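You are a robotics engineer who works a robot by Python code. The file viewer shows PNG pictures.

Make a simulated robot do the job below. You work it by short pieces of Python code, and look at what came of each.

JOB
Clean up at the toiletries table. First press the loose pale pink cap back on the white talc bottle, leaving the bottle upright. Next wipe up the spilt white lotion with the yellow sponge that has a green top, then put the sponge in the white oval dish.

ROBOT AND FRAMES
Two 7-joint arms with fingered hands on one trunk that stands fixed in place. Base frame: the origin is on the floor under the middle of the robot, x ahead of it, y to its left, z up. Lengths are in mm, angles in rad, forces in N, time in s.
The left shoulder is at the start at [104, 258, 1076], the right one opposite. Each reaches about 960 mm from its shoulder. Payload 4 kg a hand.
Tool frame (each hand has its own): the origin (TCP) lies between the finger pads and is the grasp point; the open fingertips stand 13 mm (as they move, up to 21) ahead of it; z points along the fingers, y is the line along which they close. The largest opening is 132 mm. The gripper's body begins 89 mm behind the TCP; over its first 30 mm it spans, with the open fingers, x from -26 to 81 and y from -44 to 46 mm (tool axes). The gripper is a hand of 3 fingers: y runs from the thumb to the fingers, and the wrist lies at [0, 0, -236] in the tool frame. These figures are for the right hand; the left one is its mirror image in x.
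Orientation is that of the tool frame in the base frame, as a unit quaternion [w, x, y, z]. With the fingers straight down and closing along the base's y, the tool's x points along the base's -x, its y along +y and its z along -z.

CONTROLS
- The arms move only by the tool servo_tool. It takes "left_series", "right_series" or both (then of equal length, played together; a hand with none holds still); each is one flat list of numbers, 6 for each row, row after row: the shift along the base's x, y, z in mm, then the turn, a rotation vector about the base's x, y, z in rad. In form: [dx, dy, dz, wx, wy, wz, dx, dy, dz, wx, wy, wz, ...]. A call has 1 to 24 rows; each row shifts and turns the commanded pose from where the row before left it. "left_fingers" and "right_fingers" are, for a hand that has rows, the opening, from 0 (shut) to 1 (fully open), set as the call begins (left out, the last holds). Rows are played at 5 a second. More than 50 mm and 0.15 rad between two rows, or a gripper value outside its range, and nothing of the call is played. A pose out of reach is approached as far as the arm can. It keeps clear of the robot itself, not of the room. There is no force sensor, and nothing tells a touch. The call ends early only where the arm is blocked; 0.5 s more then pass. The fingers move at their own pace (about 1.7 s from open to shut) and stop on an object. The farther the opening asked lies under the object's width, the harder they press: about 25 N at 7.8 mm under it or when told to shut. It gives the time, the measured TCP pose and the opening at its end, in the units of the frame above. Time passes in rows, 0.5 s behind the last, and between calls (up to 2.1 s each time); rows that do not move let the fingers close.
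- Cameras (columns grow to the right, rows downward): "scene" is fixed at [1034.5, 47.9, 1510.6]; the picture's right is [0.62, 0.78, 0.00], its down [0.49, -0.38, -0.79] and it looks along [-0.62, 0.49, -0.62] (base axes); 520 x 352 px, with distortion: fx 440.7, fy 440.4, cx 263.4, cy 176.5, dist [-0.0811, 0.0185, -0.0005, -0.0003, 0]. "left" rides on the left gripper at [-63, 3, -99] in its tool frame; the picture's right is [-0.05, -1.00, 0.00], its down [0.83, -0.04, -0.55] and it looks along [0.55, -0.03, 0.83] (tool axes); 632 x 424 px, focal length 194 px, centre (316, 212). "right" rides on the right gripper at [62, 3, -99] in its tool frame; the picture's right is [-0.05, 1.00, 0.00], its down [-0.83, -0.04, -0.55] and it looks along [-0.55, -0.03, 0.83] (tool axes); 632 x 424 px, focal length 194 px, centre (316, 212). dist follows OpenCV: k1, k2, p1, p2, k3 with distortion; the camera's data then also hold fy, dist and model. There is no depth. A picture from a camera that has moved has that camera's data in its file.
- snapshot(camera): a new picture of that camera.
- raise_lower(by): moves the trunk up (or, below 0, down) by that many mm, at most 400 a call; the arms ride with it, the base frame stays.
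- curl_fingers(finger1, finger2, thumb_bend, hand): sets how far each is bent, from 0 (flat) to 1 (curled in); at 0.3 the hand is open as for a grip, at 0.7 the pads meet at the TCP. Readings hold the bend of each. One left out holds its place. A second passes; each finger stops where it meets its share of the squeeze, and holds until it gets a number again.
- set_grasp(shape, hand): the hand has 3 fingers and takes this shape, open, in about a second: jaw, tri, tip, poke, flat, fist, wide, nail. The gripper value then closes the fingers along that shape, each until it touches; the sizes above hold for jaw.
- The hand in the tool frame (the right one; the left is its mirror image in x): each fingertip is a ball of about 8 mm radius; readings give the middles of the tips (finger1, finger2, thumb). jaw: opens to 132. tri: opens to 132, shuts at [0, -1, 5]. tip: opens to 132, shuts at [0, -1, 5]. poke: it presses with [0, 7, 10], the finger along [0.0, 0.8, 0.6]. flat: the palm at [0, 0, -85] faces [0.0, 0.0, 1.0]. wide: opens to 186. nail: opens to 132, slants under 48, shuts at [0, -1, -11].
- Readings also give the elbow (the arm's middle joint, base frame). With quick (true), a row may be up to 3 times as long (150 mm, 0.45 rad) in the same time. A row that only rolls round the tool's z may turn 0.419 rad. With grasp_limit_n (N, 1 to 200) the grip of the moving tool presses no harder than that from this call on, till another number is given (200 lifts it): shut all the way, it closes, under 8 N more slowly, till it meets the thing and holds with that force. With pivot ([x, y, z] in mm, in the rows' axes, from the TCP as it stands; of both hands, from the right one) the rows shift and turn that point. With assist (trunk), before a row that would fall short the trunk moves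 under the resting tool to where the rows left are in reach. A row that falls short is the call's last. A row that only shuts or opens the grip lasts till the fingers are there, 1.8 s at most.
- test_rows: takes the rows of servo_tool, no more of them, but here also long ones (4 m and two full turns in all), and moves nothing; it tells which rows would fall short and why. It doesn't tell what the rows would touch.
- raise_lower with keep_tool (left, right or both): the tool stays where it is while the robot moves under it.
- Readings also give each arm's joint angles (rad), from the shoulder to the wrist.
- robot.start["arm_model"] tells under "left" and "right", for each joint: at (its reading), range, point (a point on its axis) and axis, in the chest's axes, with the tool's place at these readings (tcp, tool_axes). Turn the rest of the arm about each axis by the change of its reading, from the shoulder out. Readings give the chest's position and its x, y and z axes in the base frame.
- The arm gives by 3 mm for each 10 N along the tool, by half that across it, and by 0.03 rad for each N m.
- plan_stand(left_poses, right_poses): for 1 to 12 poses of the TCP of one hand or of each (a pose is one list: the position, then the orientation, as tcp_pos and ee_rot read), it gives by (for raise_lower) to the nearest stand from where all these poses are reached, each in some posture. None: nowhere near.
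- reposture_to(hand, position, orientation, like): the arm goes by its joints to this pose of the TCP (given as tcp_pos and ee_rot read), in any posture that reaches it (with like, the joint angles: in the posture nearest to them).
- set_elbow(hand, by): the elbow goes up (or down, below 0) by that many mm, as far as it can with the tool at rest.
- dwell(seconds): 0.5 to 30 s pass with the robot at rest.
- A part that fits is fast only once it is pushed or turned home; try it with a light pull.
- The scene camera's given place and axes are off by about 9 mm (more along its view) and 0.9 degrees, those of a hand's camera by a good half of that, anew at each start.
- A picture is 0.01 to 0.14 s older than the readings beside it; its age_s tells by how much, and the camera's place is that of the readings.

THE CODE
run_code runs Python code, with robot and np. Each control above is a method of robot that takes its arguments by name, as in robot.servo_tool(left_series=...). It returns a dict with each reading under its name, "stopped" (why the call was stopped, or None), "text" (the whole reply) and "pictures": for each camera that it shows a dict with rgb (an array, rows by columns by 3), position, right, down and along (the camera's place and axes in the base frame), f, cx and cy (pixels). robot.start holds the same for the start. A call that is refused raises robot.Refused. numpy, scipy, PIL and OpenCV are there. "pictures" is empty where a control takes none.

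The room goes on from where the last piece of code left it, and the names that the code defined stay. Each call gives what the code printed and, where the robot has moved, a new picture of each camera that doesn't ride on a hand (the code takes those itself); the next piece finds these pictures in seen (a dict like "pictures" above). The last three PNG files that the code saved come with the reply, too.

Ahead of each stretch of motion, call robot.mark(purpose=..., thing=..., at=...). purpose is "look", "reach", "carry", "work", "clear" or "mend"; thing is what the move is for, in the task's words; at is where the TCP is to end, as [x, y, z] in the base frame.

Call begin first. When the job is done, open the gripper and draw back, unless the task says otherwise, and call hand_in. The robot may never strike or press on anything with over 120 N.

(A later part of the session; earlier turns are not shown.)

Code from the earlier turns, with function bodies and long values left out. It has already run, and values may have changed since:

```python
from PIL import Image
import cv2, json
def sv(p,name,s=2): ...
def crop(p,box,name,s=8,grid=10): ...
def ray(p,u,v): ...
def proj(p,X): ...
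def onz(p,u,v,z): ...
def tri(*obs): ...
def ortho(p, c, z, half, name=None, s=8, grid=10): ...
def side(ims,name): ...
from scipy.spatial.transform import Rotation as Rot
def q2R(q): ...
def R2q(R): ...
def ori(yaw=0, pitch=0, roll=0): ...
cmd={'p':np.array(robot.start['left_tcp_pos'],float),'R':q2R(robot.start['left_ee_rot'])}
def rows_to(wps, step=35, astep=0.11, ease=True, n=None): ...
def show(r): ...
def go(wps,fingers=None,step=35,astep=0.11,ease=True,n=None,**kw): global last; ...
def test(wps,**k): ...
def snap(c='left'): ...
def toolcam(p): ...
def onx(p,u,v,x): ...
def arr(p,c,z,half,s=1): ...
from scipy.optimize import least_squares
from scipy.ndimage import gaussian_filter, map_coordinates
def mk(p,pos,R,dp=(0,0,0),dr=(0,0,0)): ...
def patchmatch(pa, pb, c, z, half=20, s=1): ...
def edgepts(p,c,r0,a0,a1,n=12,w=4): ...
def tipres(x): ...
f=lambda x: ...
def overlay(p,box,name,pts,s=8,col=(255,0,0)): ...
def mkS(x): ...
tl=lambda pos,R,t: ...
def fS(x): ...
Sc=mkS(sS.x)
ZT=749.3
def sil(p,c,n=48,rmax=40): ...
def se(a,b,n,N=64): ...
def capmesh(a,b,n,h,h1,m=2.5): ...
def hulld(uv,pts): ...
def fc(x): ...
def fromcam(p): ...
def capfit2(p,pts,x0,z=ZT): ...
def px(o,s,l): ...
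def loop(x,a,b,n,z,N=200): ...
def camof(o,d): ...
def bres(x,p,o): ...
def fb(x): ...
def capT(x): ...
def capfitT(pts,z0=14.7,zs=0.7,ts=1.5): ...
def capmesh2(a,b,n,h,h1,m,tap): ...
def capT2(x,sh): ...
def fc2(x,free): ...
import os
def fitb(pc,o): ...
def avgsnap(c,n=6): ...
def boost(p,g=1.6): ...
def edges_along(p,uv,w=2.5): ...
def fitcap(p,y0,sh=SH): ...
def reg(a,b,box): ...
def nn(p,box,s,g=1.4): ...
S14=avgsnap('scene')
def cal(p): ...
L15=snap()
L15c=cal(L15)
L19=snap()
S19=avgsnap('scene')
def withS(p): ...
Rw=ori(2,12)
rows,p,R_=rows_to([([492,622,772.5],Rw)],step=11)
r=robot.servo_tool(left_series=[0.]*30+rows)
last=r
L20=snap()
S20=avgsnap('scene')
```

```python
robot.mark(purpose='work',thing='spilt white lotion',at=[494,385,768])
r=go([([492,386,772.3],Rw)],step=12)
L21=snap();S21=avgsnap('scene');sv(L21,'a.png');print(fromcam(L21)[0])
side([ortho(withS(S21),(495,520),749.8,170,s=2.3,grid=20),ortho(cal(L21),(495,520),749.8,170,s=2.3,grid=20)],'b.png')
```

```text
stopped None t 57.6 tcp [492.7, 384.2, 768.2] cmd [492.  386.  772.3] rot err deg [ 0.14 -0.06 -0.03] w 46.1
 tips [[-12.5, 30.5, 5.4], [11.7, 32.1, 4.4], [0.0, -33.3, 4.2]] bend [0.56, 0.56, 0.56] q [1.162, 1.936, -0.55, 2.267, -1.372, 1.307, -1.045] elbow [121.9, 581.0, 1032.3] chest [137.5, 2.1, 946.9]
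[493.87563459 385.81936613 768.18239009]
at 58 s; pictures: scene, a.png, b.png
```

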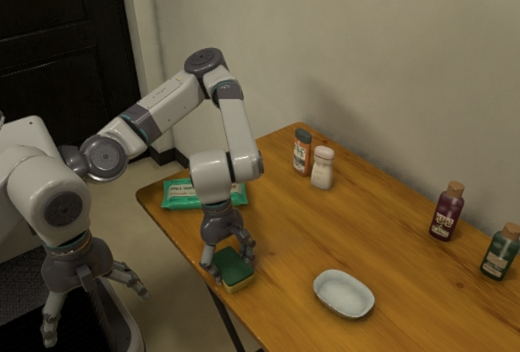

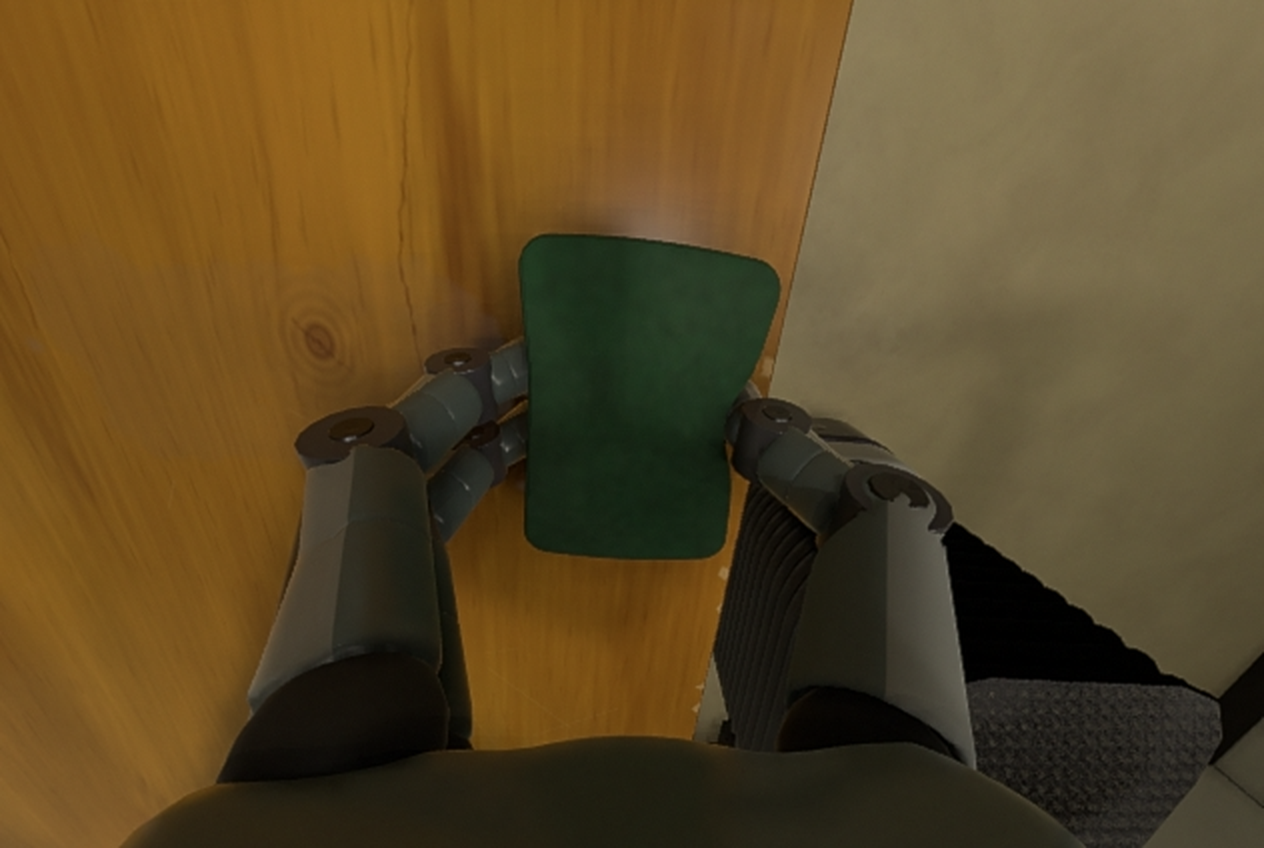

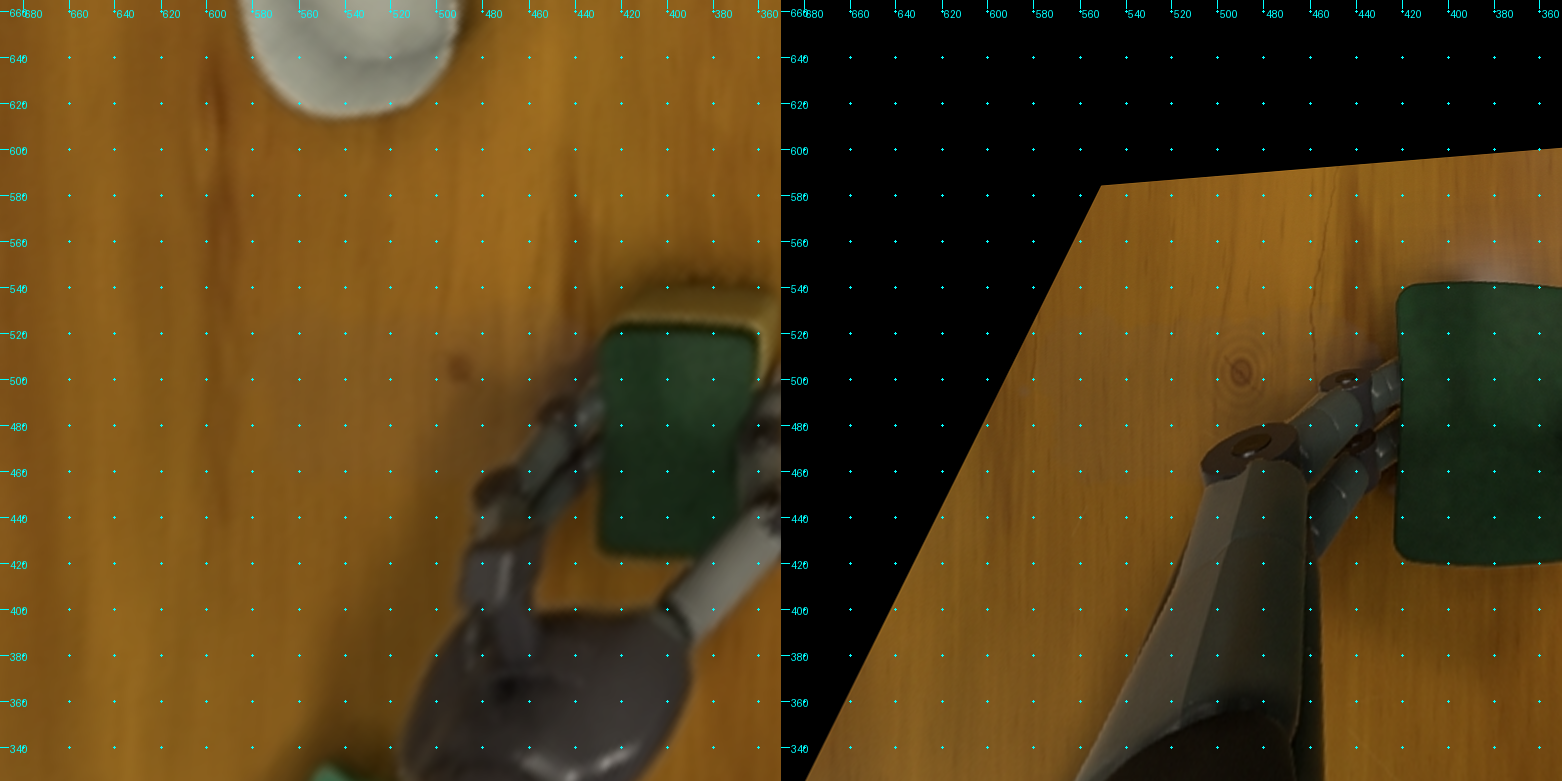

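```python
robot.mark(purpose='work',thing='spilt white lotion',at=[494,625,768])
r=go([([492,626,772.3],Rw)],step=12)
L22=snap();S22=avgsnap('scene',10);sv(L22,'a.png');print(fromcam(L22)[0])
def film(p,ref=S14):
    a=arr(withS(p),(495,510),749.8,170,2.3).astype(float);b=arr(withS(ref),(495,510),749.8,170,2.3).astype(float)
    d=gaussian_filter(a[...,2],2)/gaussian_filter(a[...,0],2)-gaussian_filter(b[...,2],2)/gaussian_filter(b[...,0],2)
    return d
ims=[]
for p in (S20,S21,S22):
    d=film(p);ims.append(Image.fromarray(np.clip(d*1200+60,0,255).astype(np.uint8)).convert('RGB').crop((0,200,782,580)))
    print([round(float(np.median(d[int((665-515)*2.3):int((665-470)*2.3),int((680-y-8)*2.3):int((680-y+8)*2.3)])),3) for y in (510,490,470,450,430,410,390,370)])
o=Image.new('RGB',(782,380*3))
for i,m in enumerate(ims):o.paste(m,(0,380*i))
o.save('c.png')
side([ortho(withS(S22),(495,510),749.8,170,s=2.3,grid=20),ortho(cal(L22),(495,510),749.8,170,s=2.3,grid=20)],'b.png')
```

```text
stopped None t 63.1 tcp [494.6, 624.1, 769.1] cmd [492.  626.  772.3] rot err deg [-0.06 -0.06 -0.28] w 46.4
 tips [[-12.5, 30.5, 5.4], [11.6, 31.3, 5.1], [0.0, -33.3, 4.2]] bend [0.56, 0.56, 0.56] q [1.316, 2.1, -0.972, 1.768, -1.189, 1.213, -1.798] elbow [73.4, 564.2, 1045.5] chest [137.0, 2.2, 947.3]
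[493.45163555 624.75703042 767.66432814]
[0.073, 0.088, 0.09, 0.165, 0.142, 0.02, 0.004, 0.006]
[0.049, 0.069, 0.077, 0.222, 0.601, 0.762, 0.76, 0.742]
[0.015, 0.022, 0.024, 0.054, 0.048, 0.012, 0.006, 0.006]
at 63 s; pictures: scene, a.png, c.png, b.png
```

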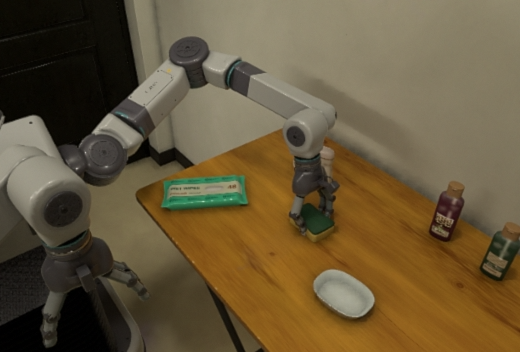

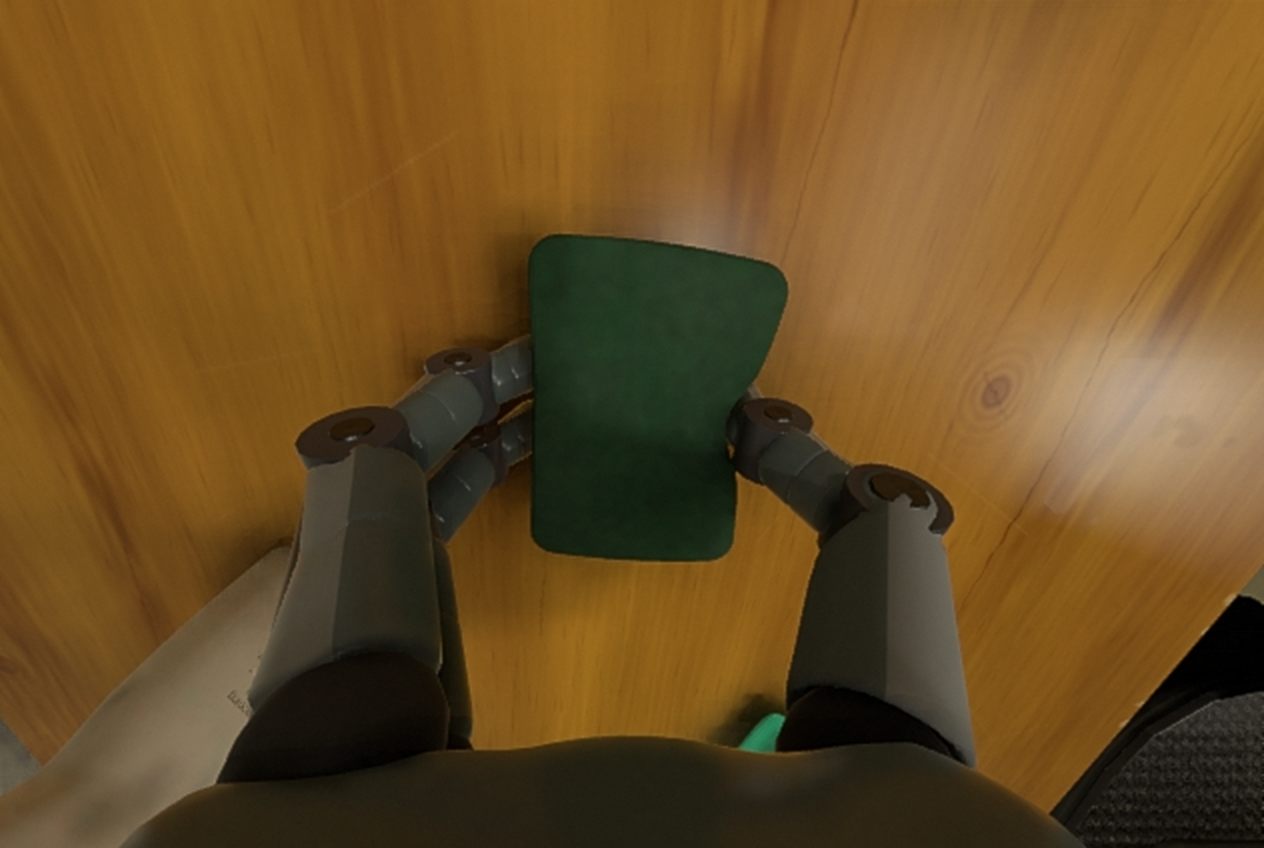

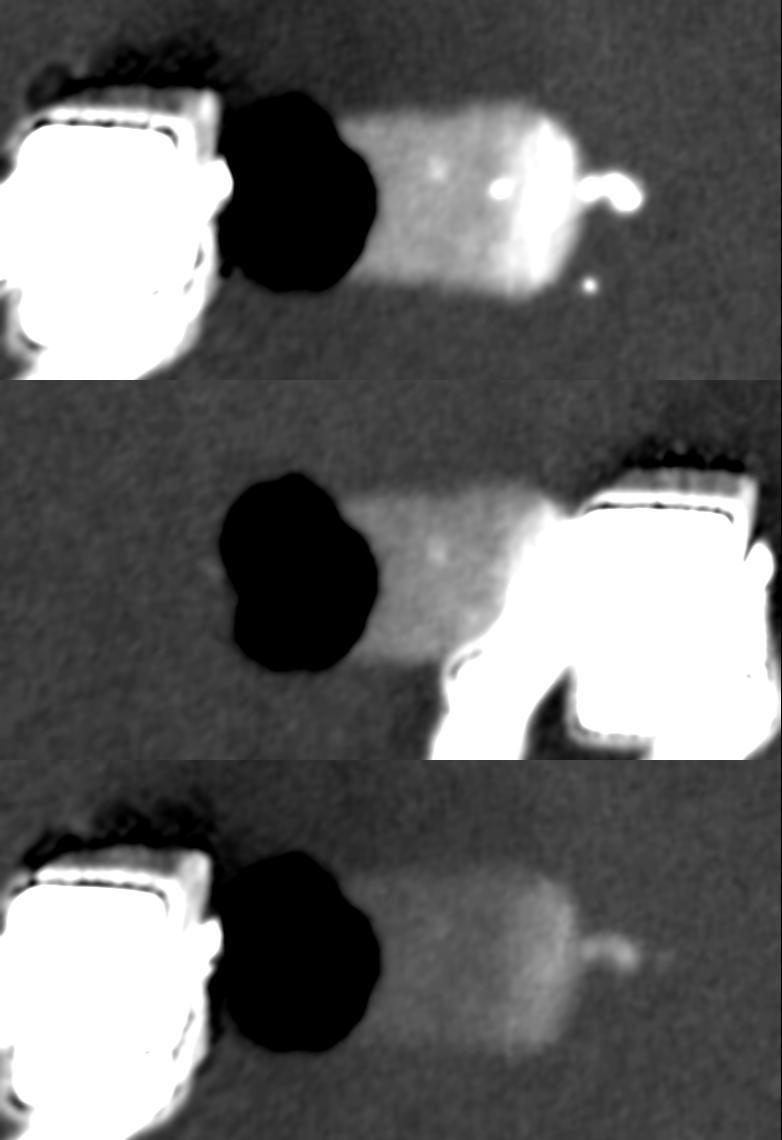

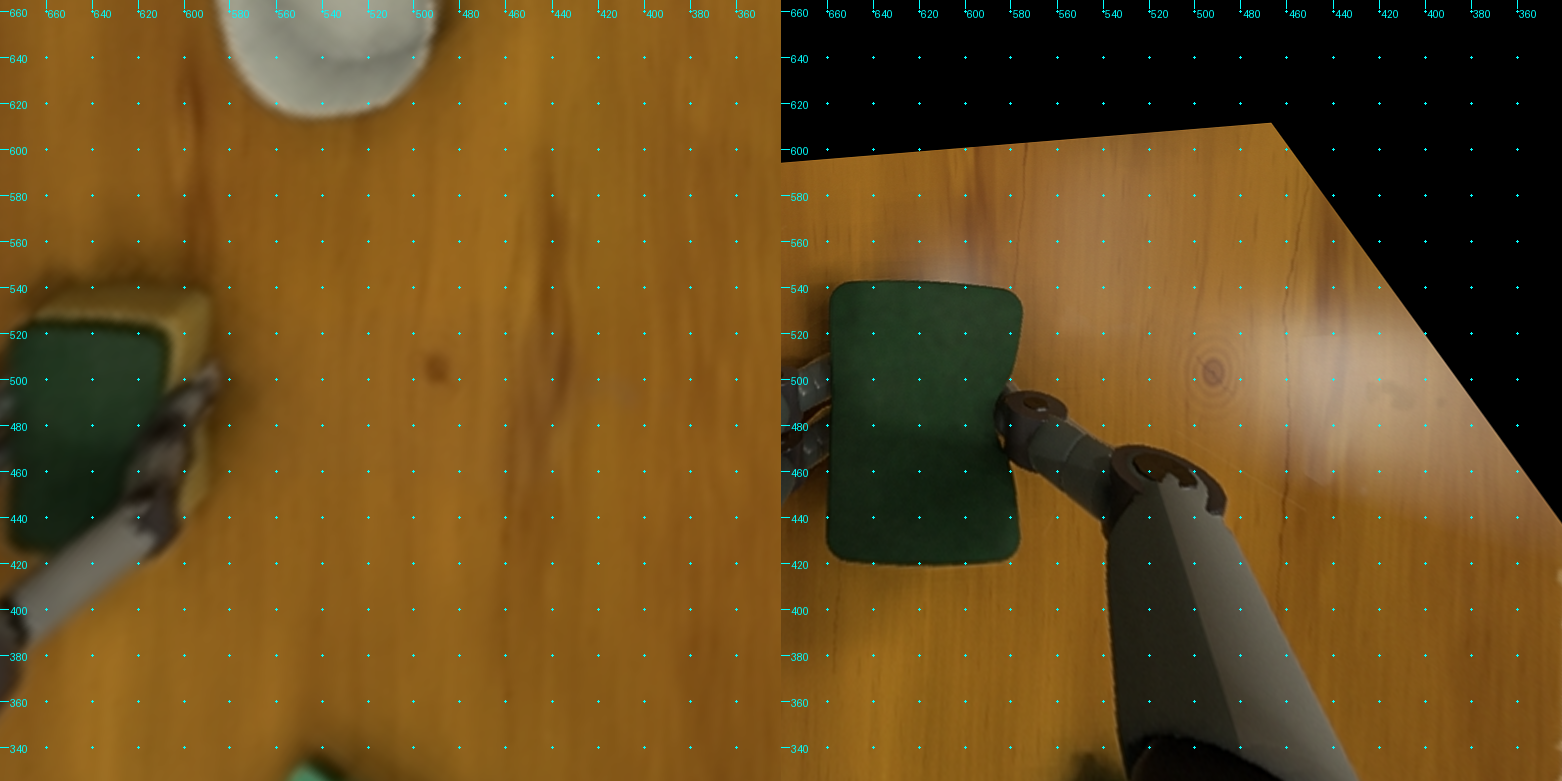

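```python
robot.mark(purpose='work',thing='spilt white lotion',at=[494,615,768])
r=go([([492,384,772.0],Rw)],step=15)
r=go([([492,618,772.0],Rw)],step=15)
L23=snap();S23=avgsnap('scene',10);sv(L23,'a.png');print(fromcam(L23)[0])
d=film(S23);Image.fromarray(np.clip(d*1200+60,0,255).astype(np.uint8)).save('c.png')
print([round(float(np.median(d[int((665-515)*2.3):int((665-470)*2.3),int((680-y-8)*2.3):int((680-y+8)*2.3)])),3) for y in (510,490,470,450,430,410,390,370)])
```

```text
stopped None t 67.1 tcp [493.7, 383.0, 768.0] cmd [492. 384. 772.] rot err deg [ 0.15 -0.06 -0.14] w 46.3
 tips [[-12.5, 30.5, 5.4], [11.6, 32.5, 5.0], [0.0, -33.3, 4.2]] bend [0.56, 0.56, 0.56] q [1.155, 1.932, -0.536, 2.267, -1.372, 1.312, -1.04] elbow [127.2, 580.2, 1031.6] chest [138.3, 2.3, 947.0]
stopped None t 70.8 tcp [493.3, 616.5, 767.8] cmd [492. 618. 772.] rot err deg [-0.18 -0.06 -0.29] w 46.3
 tips [[-12.5, 30.5, 5.4], [12.3, 30.5, 5.1], [0.0, -33.3, 4.2]] bend [0.56, 0.56, 0.56] q [1.319, 2.103, -0.967, 1.787, -1.194, 1.213, -1.778] elbow [69.1, 565.5, 1045.6] chest [136.7, 3.5, 947.8]
[493.1262906  618.09316275 767.81325349]
[0.0, 0.007, 0.009, 0.019, 0.019, 0.01, 0.005, 0.005]
at 71 s; pictures: scene, a.png, c.png
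```

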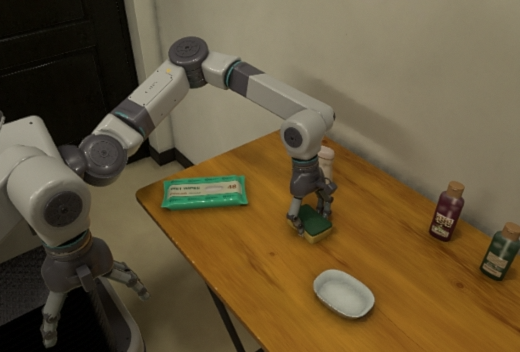

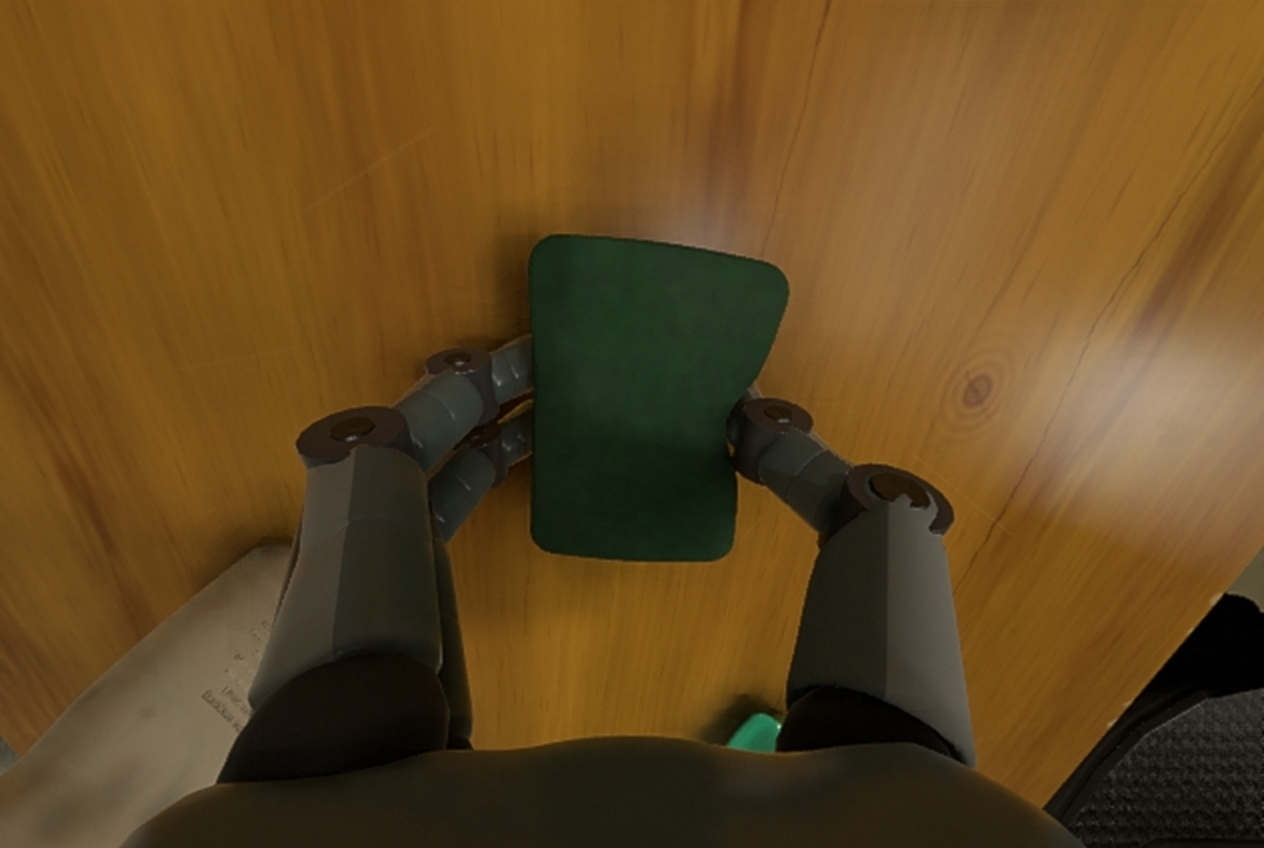

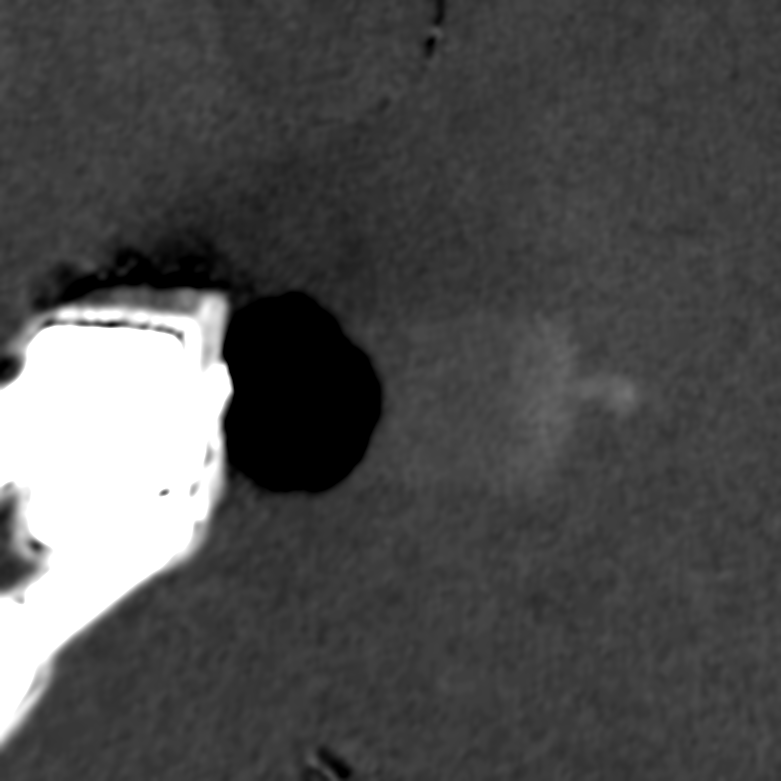

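```python
robot.mark(purpose='carry',thing='yellow sponge',at=[691,528,784])
r=go([([498,615,805],ori(2,12)),([590,570,822],ori(6,12)),([689.5,528.5,814],ori(9,12))],step=28)
L24=snap();S24=avgsnap('scene',8);sv(L24,'a.png');print(fromcam(L24)[0])
c24=cal(L24);zt=c24['position'][2]
zs=last['left_tcp_pos'][2]+5.5
side([ortho(c24,(690,526),772,80,s=4),ortho(c24,(690,526),zs,80,s=4)],'b.png')
crop(S24,(220,190,400,330),'c.png',6)
```

```text
stopped None t 73.5 tcp [690.1, 526.4, 810.4] cmd [689.5 528.5 814. ] rot err deg [ 0.21  0.05 -0.1 ] w 46.3
 tips [[-12.5, 30.5, 5.4], [12.3, 30.5, 5.1], [0.0, -33.3, 4.2]] bend [0.56, 0.56, 0.56] q [1.484, 1.143, -0.415, 1.417, -1.991, 1.897, -1.405] elbow [310.7, 561.7, 870.4] chest [138.5, 0.9, 947.7]
[691.96069215 527.15995103 809.72983559]
at 73 s; pictures: scene, a.png, b.png, c.png
```

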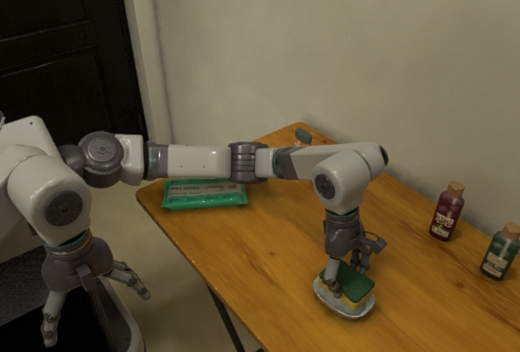

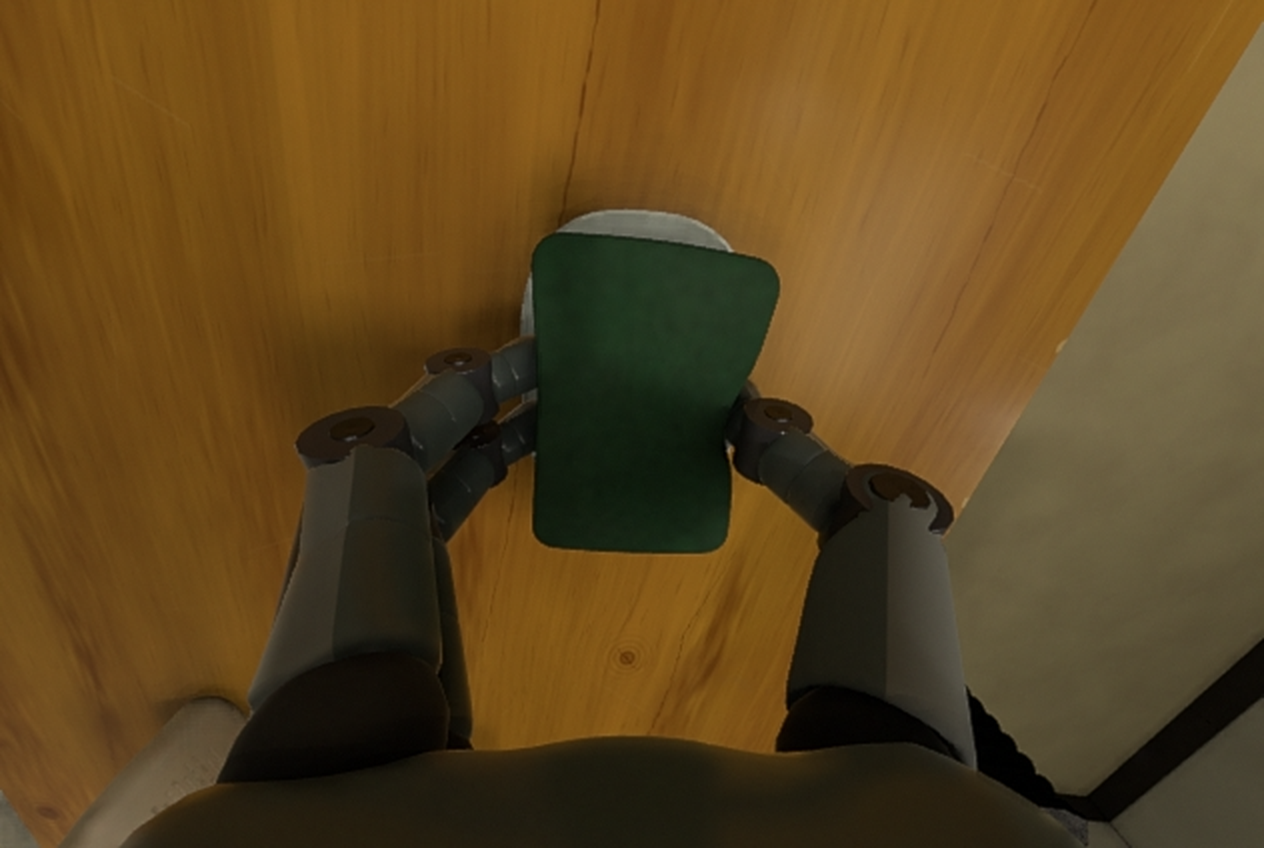

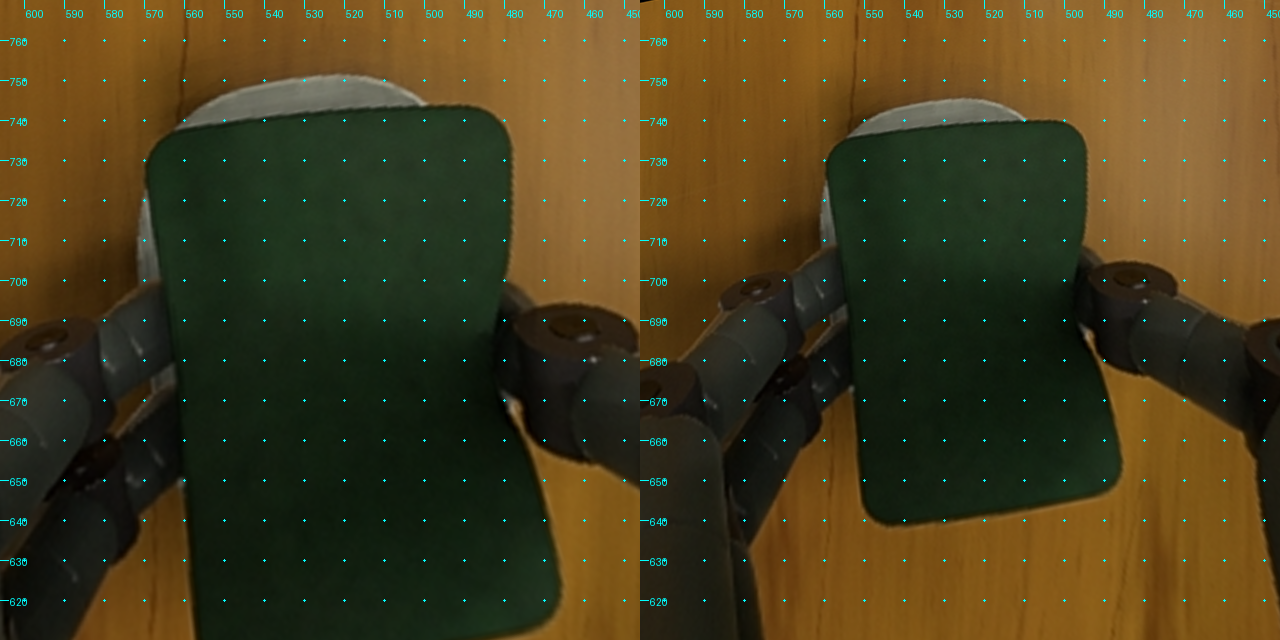

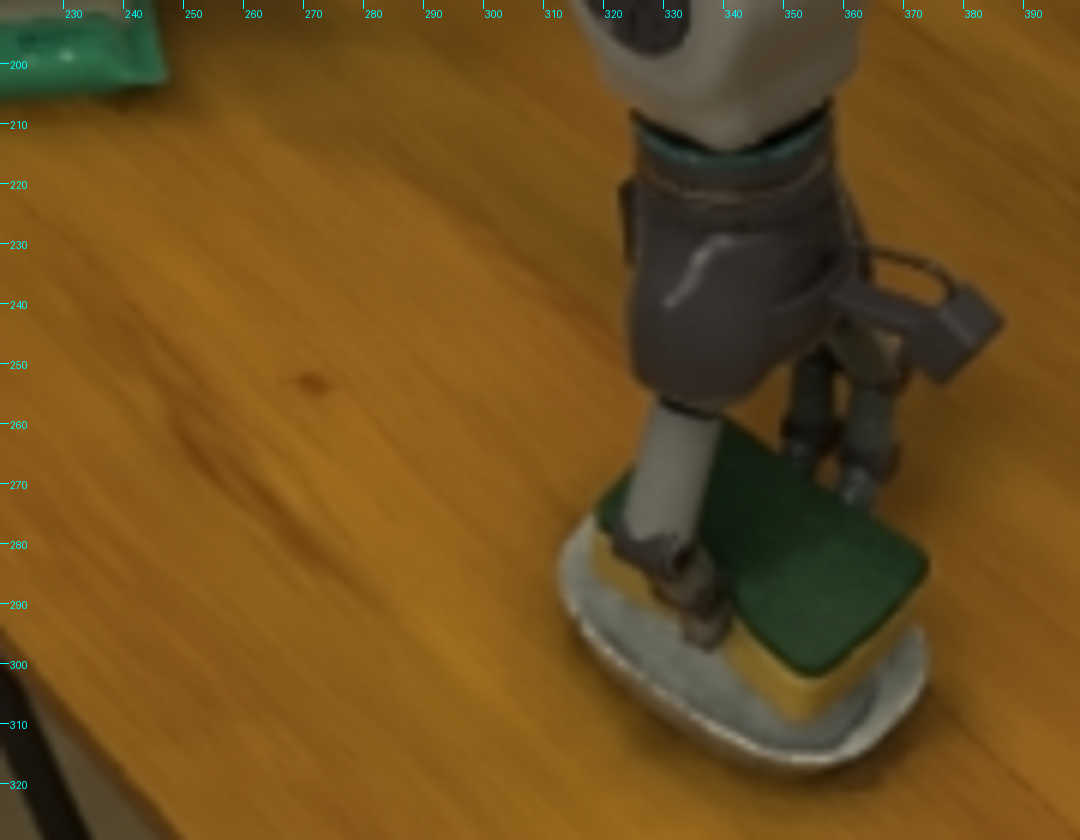

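```python
r=go([([689.2,530,787.5],ori(9,12))],step=9)
if r['stopped'] is None:
    robot.mark(purpose='clear',thing='yellow sponge',at=[660,535,900])
    p0=cmd['p'].copy()
    pre=[0.]*6+[0,0,1.5,0,0,0]+[0,0,2.5,0,0,0]+[0,0,4,0,0,0]
    cmd['p']=p0+[0,0,8]
    rows,p,R_=rows_to([(p0+[-4,0,40],ori(9,13)),([655,535,900],ori(6,22))],step=25)
    r=robot.servo_tool(left_series=pre+rows,left_fingers=0.6);cmd['p'],cmd['R']=p,R_;show(r);last=r
L25=snap();S25=avgsnap('scene',8);sv(L25,'a.png');sv(S25,'b.png',3)
```

```text
stopped None t 74.7 tcp [691.2, 529.6, 783.8] cmd [689.2 530.  787.5] rot err deg [ 0.34 -0.06 -0.09] w 46.3
 tips [[-12.5, 30.5, 5.4], [12.3, 30.5, 5.1], [0.0, -33.3, 4.2]] bend [0.56, 0.56, 0.56] q [1.414, 1.164, -0.414, 1.433, -1.974, 1.833, -1.398] elbow [298.2, 563.5, 864.7] chest [138.5, 0.7, 947.7]
stopped None t 79.6 tcp [656.7, 533.4, 896.1] cmd [655. 535. 900.] rot err deg [-0.02  0.05  0.07] w 78.2
 tips [[-11.8, 47.7, 4.5], [12.6, 46.9, 5.1], [0.0, -48.8, 3.2]] bend [0.46, 0.46, 0.46] q [1.525, 1.321, -0.374, 1.555, -1.824, 1.84, -1.405] elbow [261.6, 585.1, 907.1] chest [139.8, 1.6, 946.9]
at 80 s; pictures: scene, a.png, b.png
```

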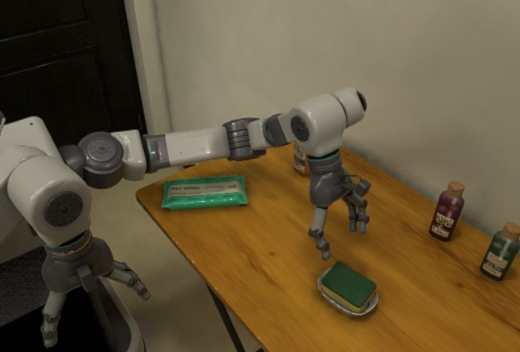

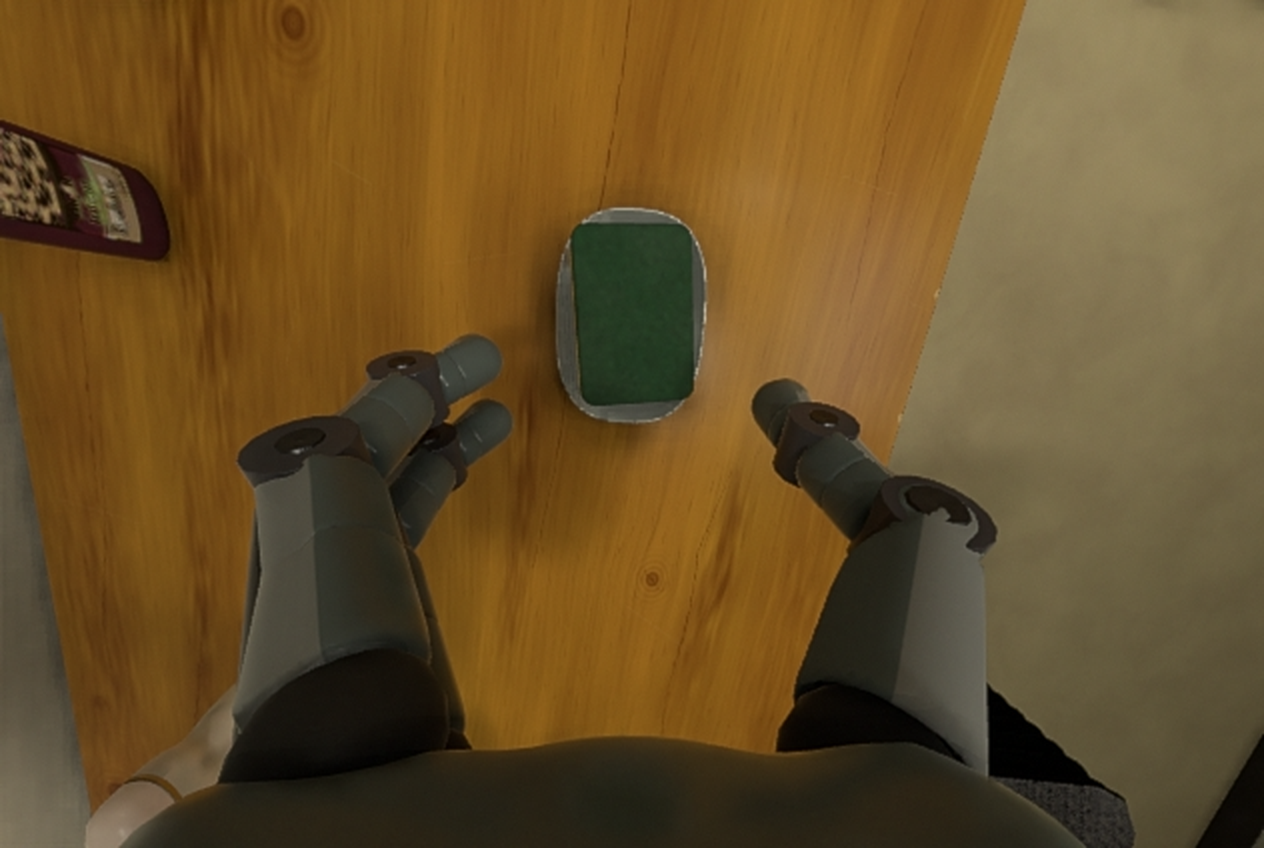

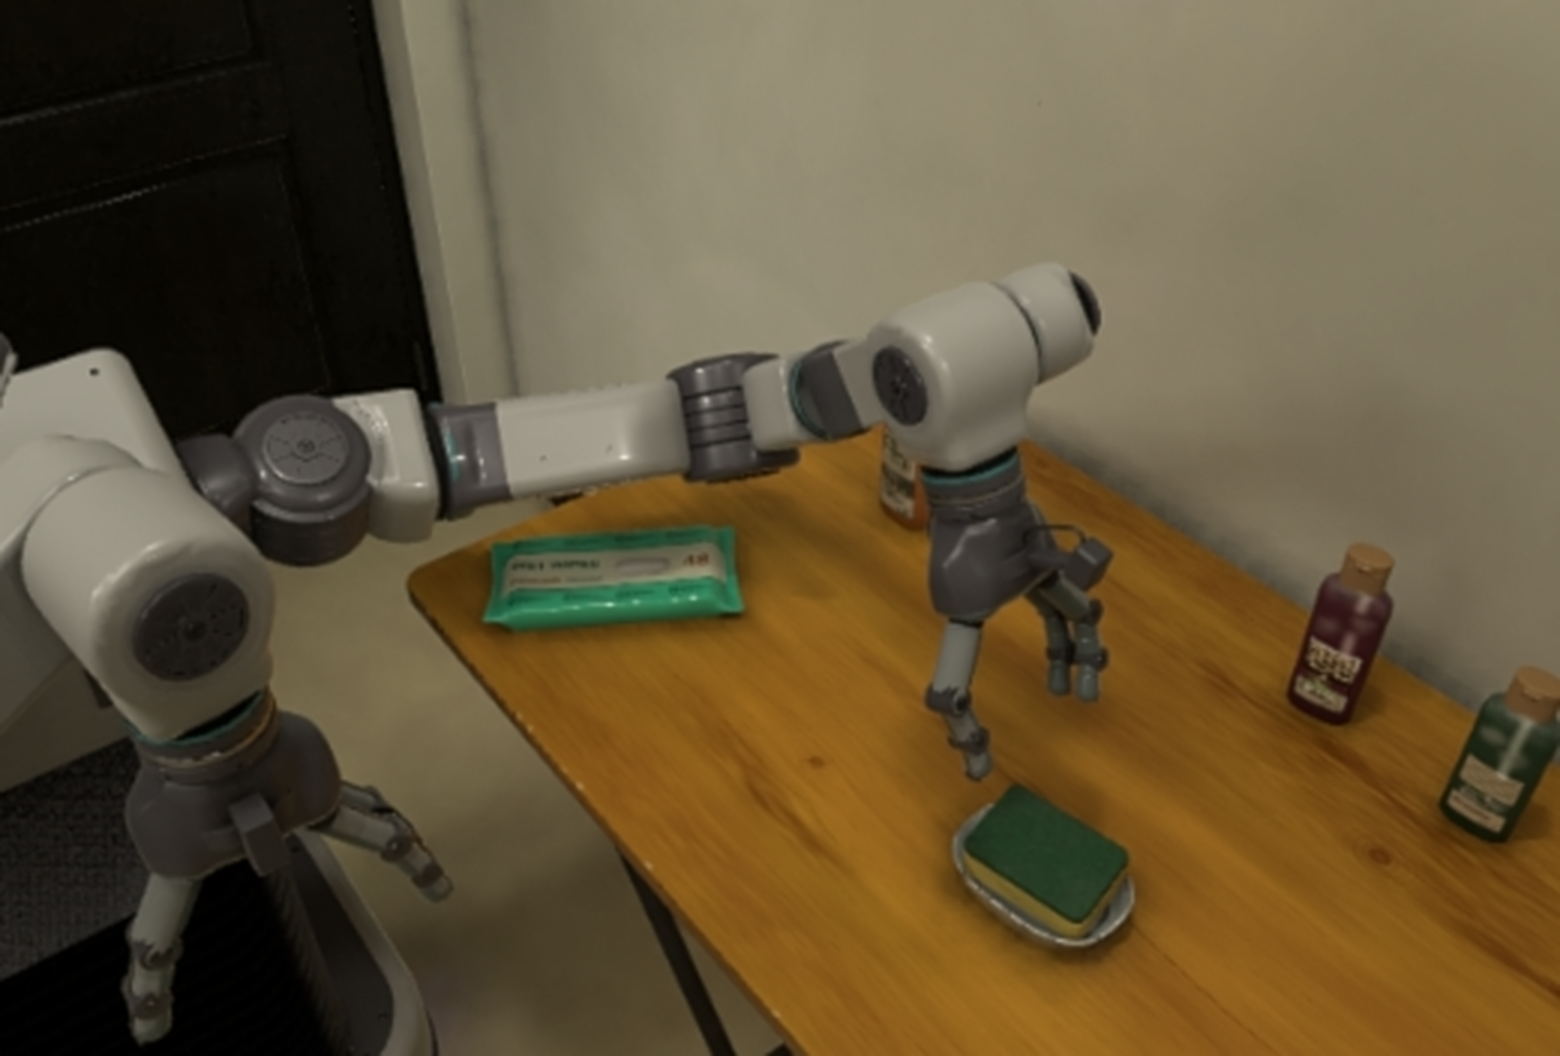

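```python
c25=cal(L25);s25=withS(S25)
for nm,a,b in [('near-left',(573,226),(1131,858)),('near-right',(690,226),(1078,921)),('far-right',(694,400),(962,846)),('far-left',(583,404),(1016,785))]:
    print(nm,tri((c25,a[0]/2-.5,a[1]/2-.5),(s25,b[0]/3-.5,b[1]/3-.5)))
side([ortho(c25,(690,530),772,80,s=4),ortho(s25,(690,530),772,80,s=4)],'a.png')
side([crop(boost(L25,1.3),(20,320,150,424),'t.png',6),crop(S25,(305,250,390,325),'t.png',8)],'b.png');os.remove('t.png')
a=arr(s25,(495,510),749.8,170,2.3).astype(float);d=gaussian_filter(a[...,2],2)/gaussian_filter(a[...,0],2)
Image.fromarray(np.clip((d-np.median(d))*1200+80,0,255).astype(np.uint8)).save('c.png')
print(proj(c25,[[392,752,860],[392,752,750]]))
```

```text
near-left (array([731.8, 573.3, 795.5]), [0.7, 0.7])
near-right (array([742. , 512.1, 790.9]), [0.1, 0.1])
far-right (array([651.7, 494.1, 793. ]), [1.4, 1.4])
far-left (array([640.8, 556.4, 799.7]), [0.9, 0.9])
[[ 64.25443151 420.80444367]
 [151.14870392 332.88445784]]
at 80 s; pictures: a.png, b.png, c.png
```

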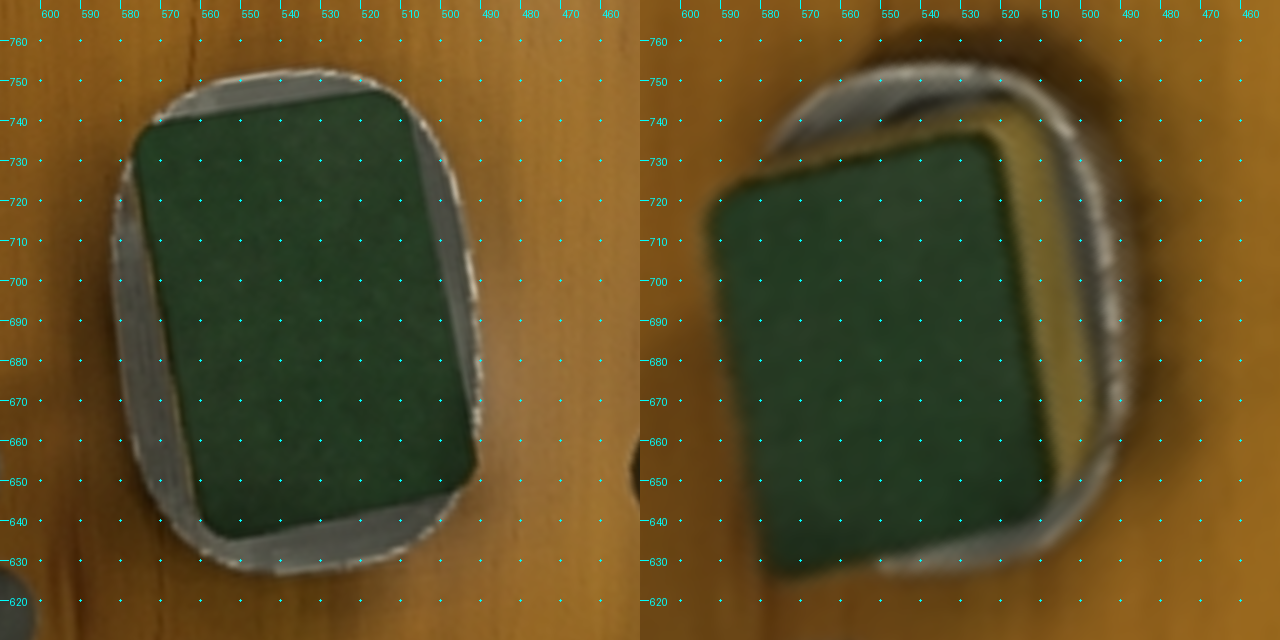

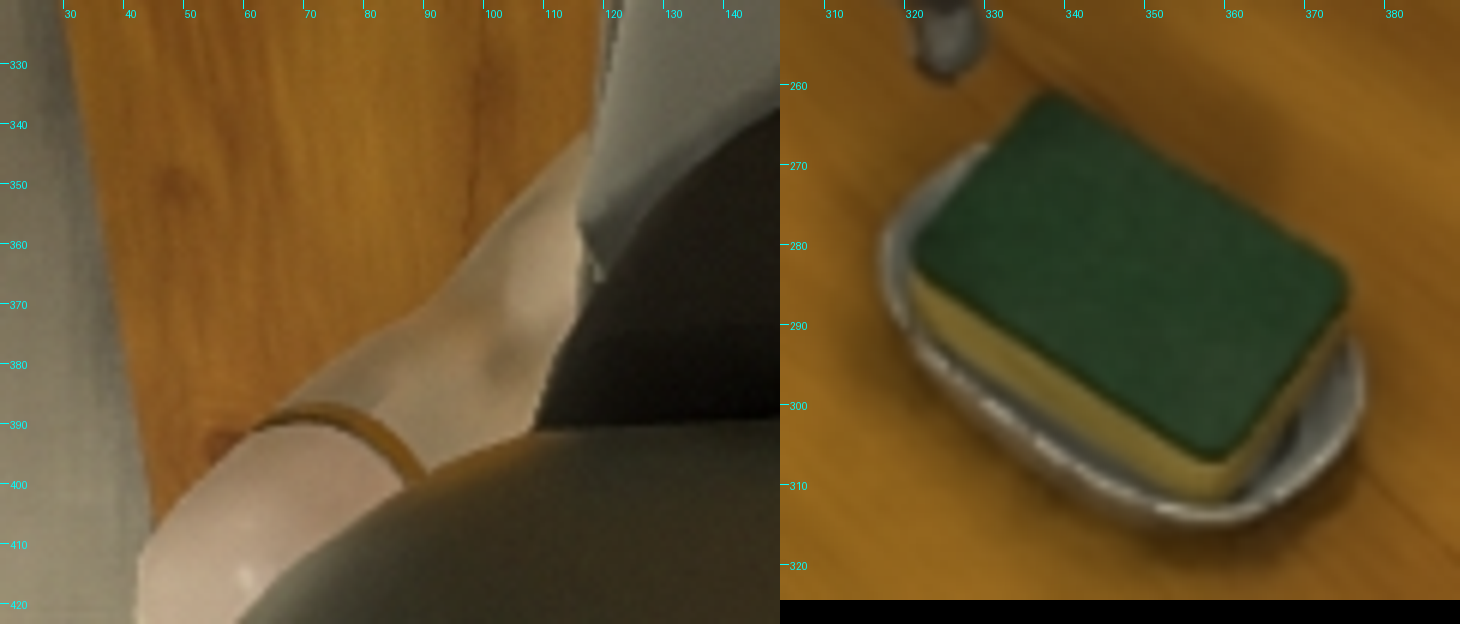

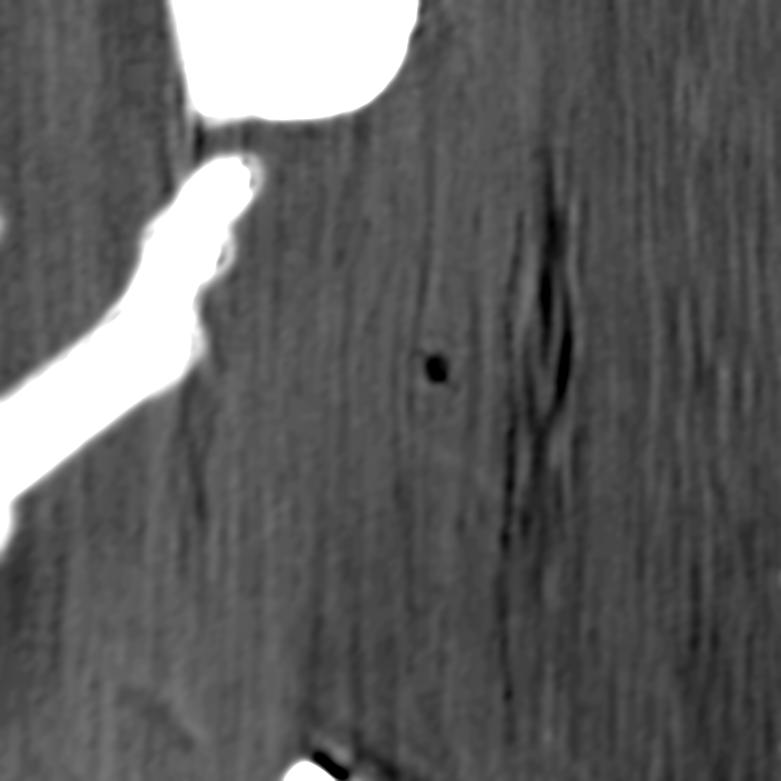

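```python
def greenpts(p,box):
    x0,y0,x1,y1=box;im=cv2.resize(p['rgb'][y0:y1,x0:x1],None,fx=8,fy=8,interpolation=cv2.INTER_CUBIC).astype(float)
    m=((im[...,1]-im[...,0])>3)&(im[...,0]<75)
    m=cv2.morphologyEx(m.astype(np.uint8),cv2.MORPH_OPEN,np.ones((9,9),np.uint8))
    c=max(cv2.findContours(m,cv2.RETR_EXTERNAL,cv2.CHAIN_APPROX_NONE)[0],key=cv2.contourArea)[::20,0]
    return (c+.5)/8-.5+[x0,y0]
def slab(x,a,b,r=7,t=5):
    P_=[]
    for sx,sy,a0 in[(1,1,0),(-1,1,90),(-1,-1,180),(1,-1,270)]:
        for an in np.radians(np.linspace(a0,a0+90,8)):
            for z in(0,-t):P_.append([sx*(a-r)+r*np.cos(an),sy*(b-r)+r*np.sin(an),z])
    return Rot.from_euler('xyz',x[3:6],degrees=True).apply(P_)+x[:3]
def fitsp(obs,x0,ab=None):
    g=lambda x:np.concatenate([hulld(proj(p,slab(x,*(ab or x[6:8]))),pts) for p,pts in obs])
    s=least_squares(g,x0,loss='soft_l1',f_scale=.4);print(s.x.round(1),np.abs(s.fun).mean().round(2));return s.x
uv=proj(L15c,[740,691.5,777])[0].astype(int)
x_=fitsp([(L15c,greenpts(L15,(uv[0]-60,max(0,uv[1]-80),uv[0]+60,uv[1]+80))),(withS(S14),greenpts(S14,(380,238,448,298)))],[740,691.5,777,0,0,-5.5,48,32])
y_=fitsp([(c25,greenpts(L25,(272,100,360,215))),(s25,greenpts(S25,(312,252,385,316)))],[690,534,792,0,0,10],ab=tuple(x_[6:8]))
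H=x_[2]-ZT
print('bottom corners z',[(Rot.from_euler('xyz',y_[3:6],degrees=True).apply([sx*46,sy*30,-H])+y_[:3])[2].round(1) for sx,sy in[(1,1),(1,-1),(-1,-1),(-1,1)]])
```

```text
[739.2 691.9 778.3  -1.   -0.9  -6.5  46.5  31.7] 0.21
[691.  533.4 797.7   4.6   0.3  10.5] 0.44
bottom corners z [np.float64(770.8), np.float64(766.1), np.float64(766.6), np.float64(771.4)]
at 80 s; pictures: none, as the robot has not moved
```

```python
robot.mark(purpose='mend',thing='yellow sponge',at=[689,537,798])
rows1,p,R_=rows_to([([686,538,835],ori(8,12))],step=14,ease=False)
cmd['p'],cmd['R']=p,R_
rows2,p,R_=rows_to([([687.5,538,802],ori(8,12))],step=5,ease=False)
r=robot.servo_tool(left_series=rows1+rows2,left_fingers=0.2);cmd['p'],cmd['R']=p,R_;show(r);last=r
L26=snap();S26=avgsnap('scene',6);sv(L26,'a.png')
side([crop(S25,(305,250,390,325),'t.png',8),crop(S26,(305,250,390,325),'t.png',8)],'b.png');os.remove('t.png')
c26=cal(L26)
y_=fitsp([(c26,greenpts(L26,(240,80,400,290))),(withS(S26),greenpts(S26,(312,252,385,316)))],[690,534,788,0,0,10],ab=tuple(x_[6:8]))
```

```text
stopped None t 82.4 tcp [688.9, 536.0, 798.7] cmd [687.5 538.  802. ] rot err deg [-0.03 -0.09  0.07] w 26.9
 tips [[-11.6, 21.4, 4.7], [12.0, 21.2, 5.3], [0.0, -22.1, 4.3]] bend [0.62, 0.62, 0.62] q [1.494, 1.197, -0.487, 1.407, -1.925, 1.833, -1.424] elbow [295.4, 568.2, 877.3] chest [139.9, 1.5, 946.9]
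[688.5 535.3 780.8 -14.6   0.9  10.7] 6.41
at 82 s; pictures: scene, a.png, b.png
```

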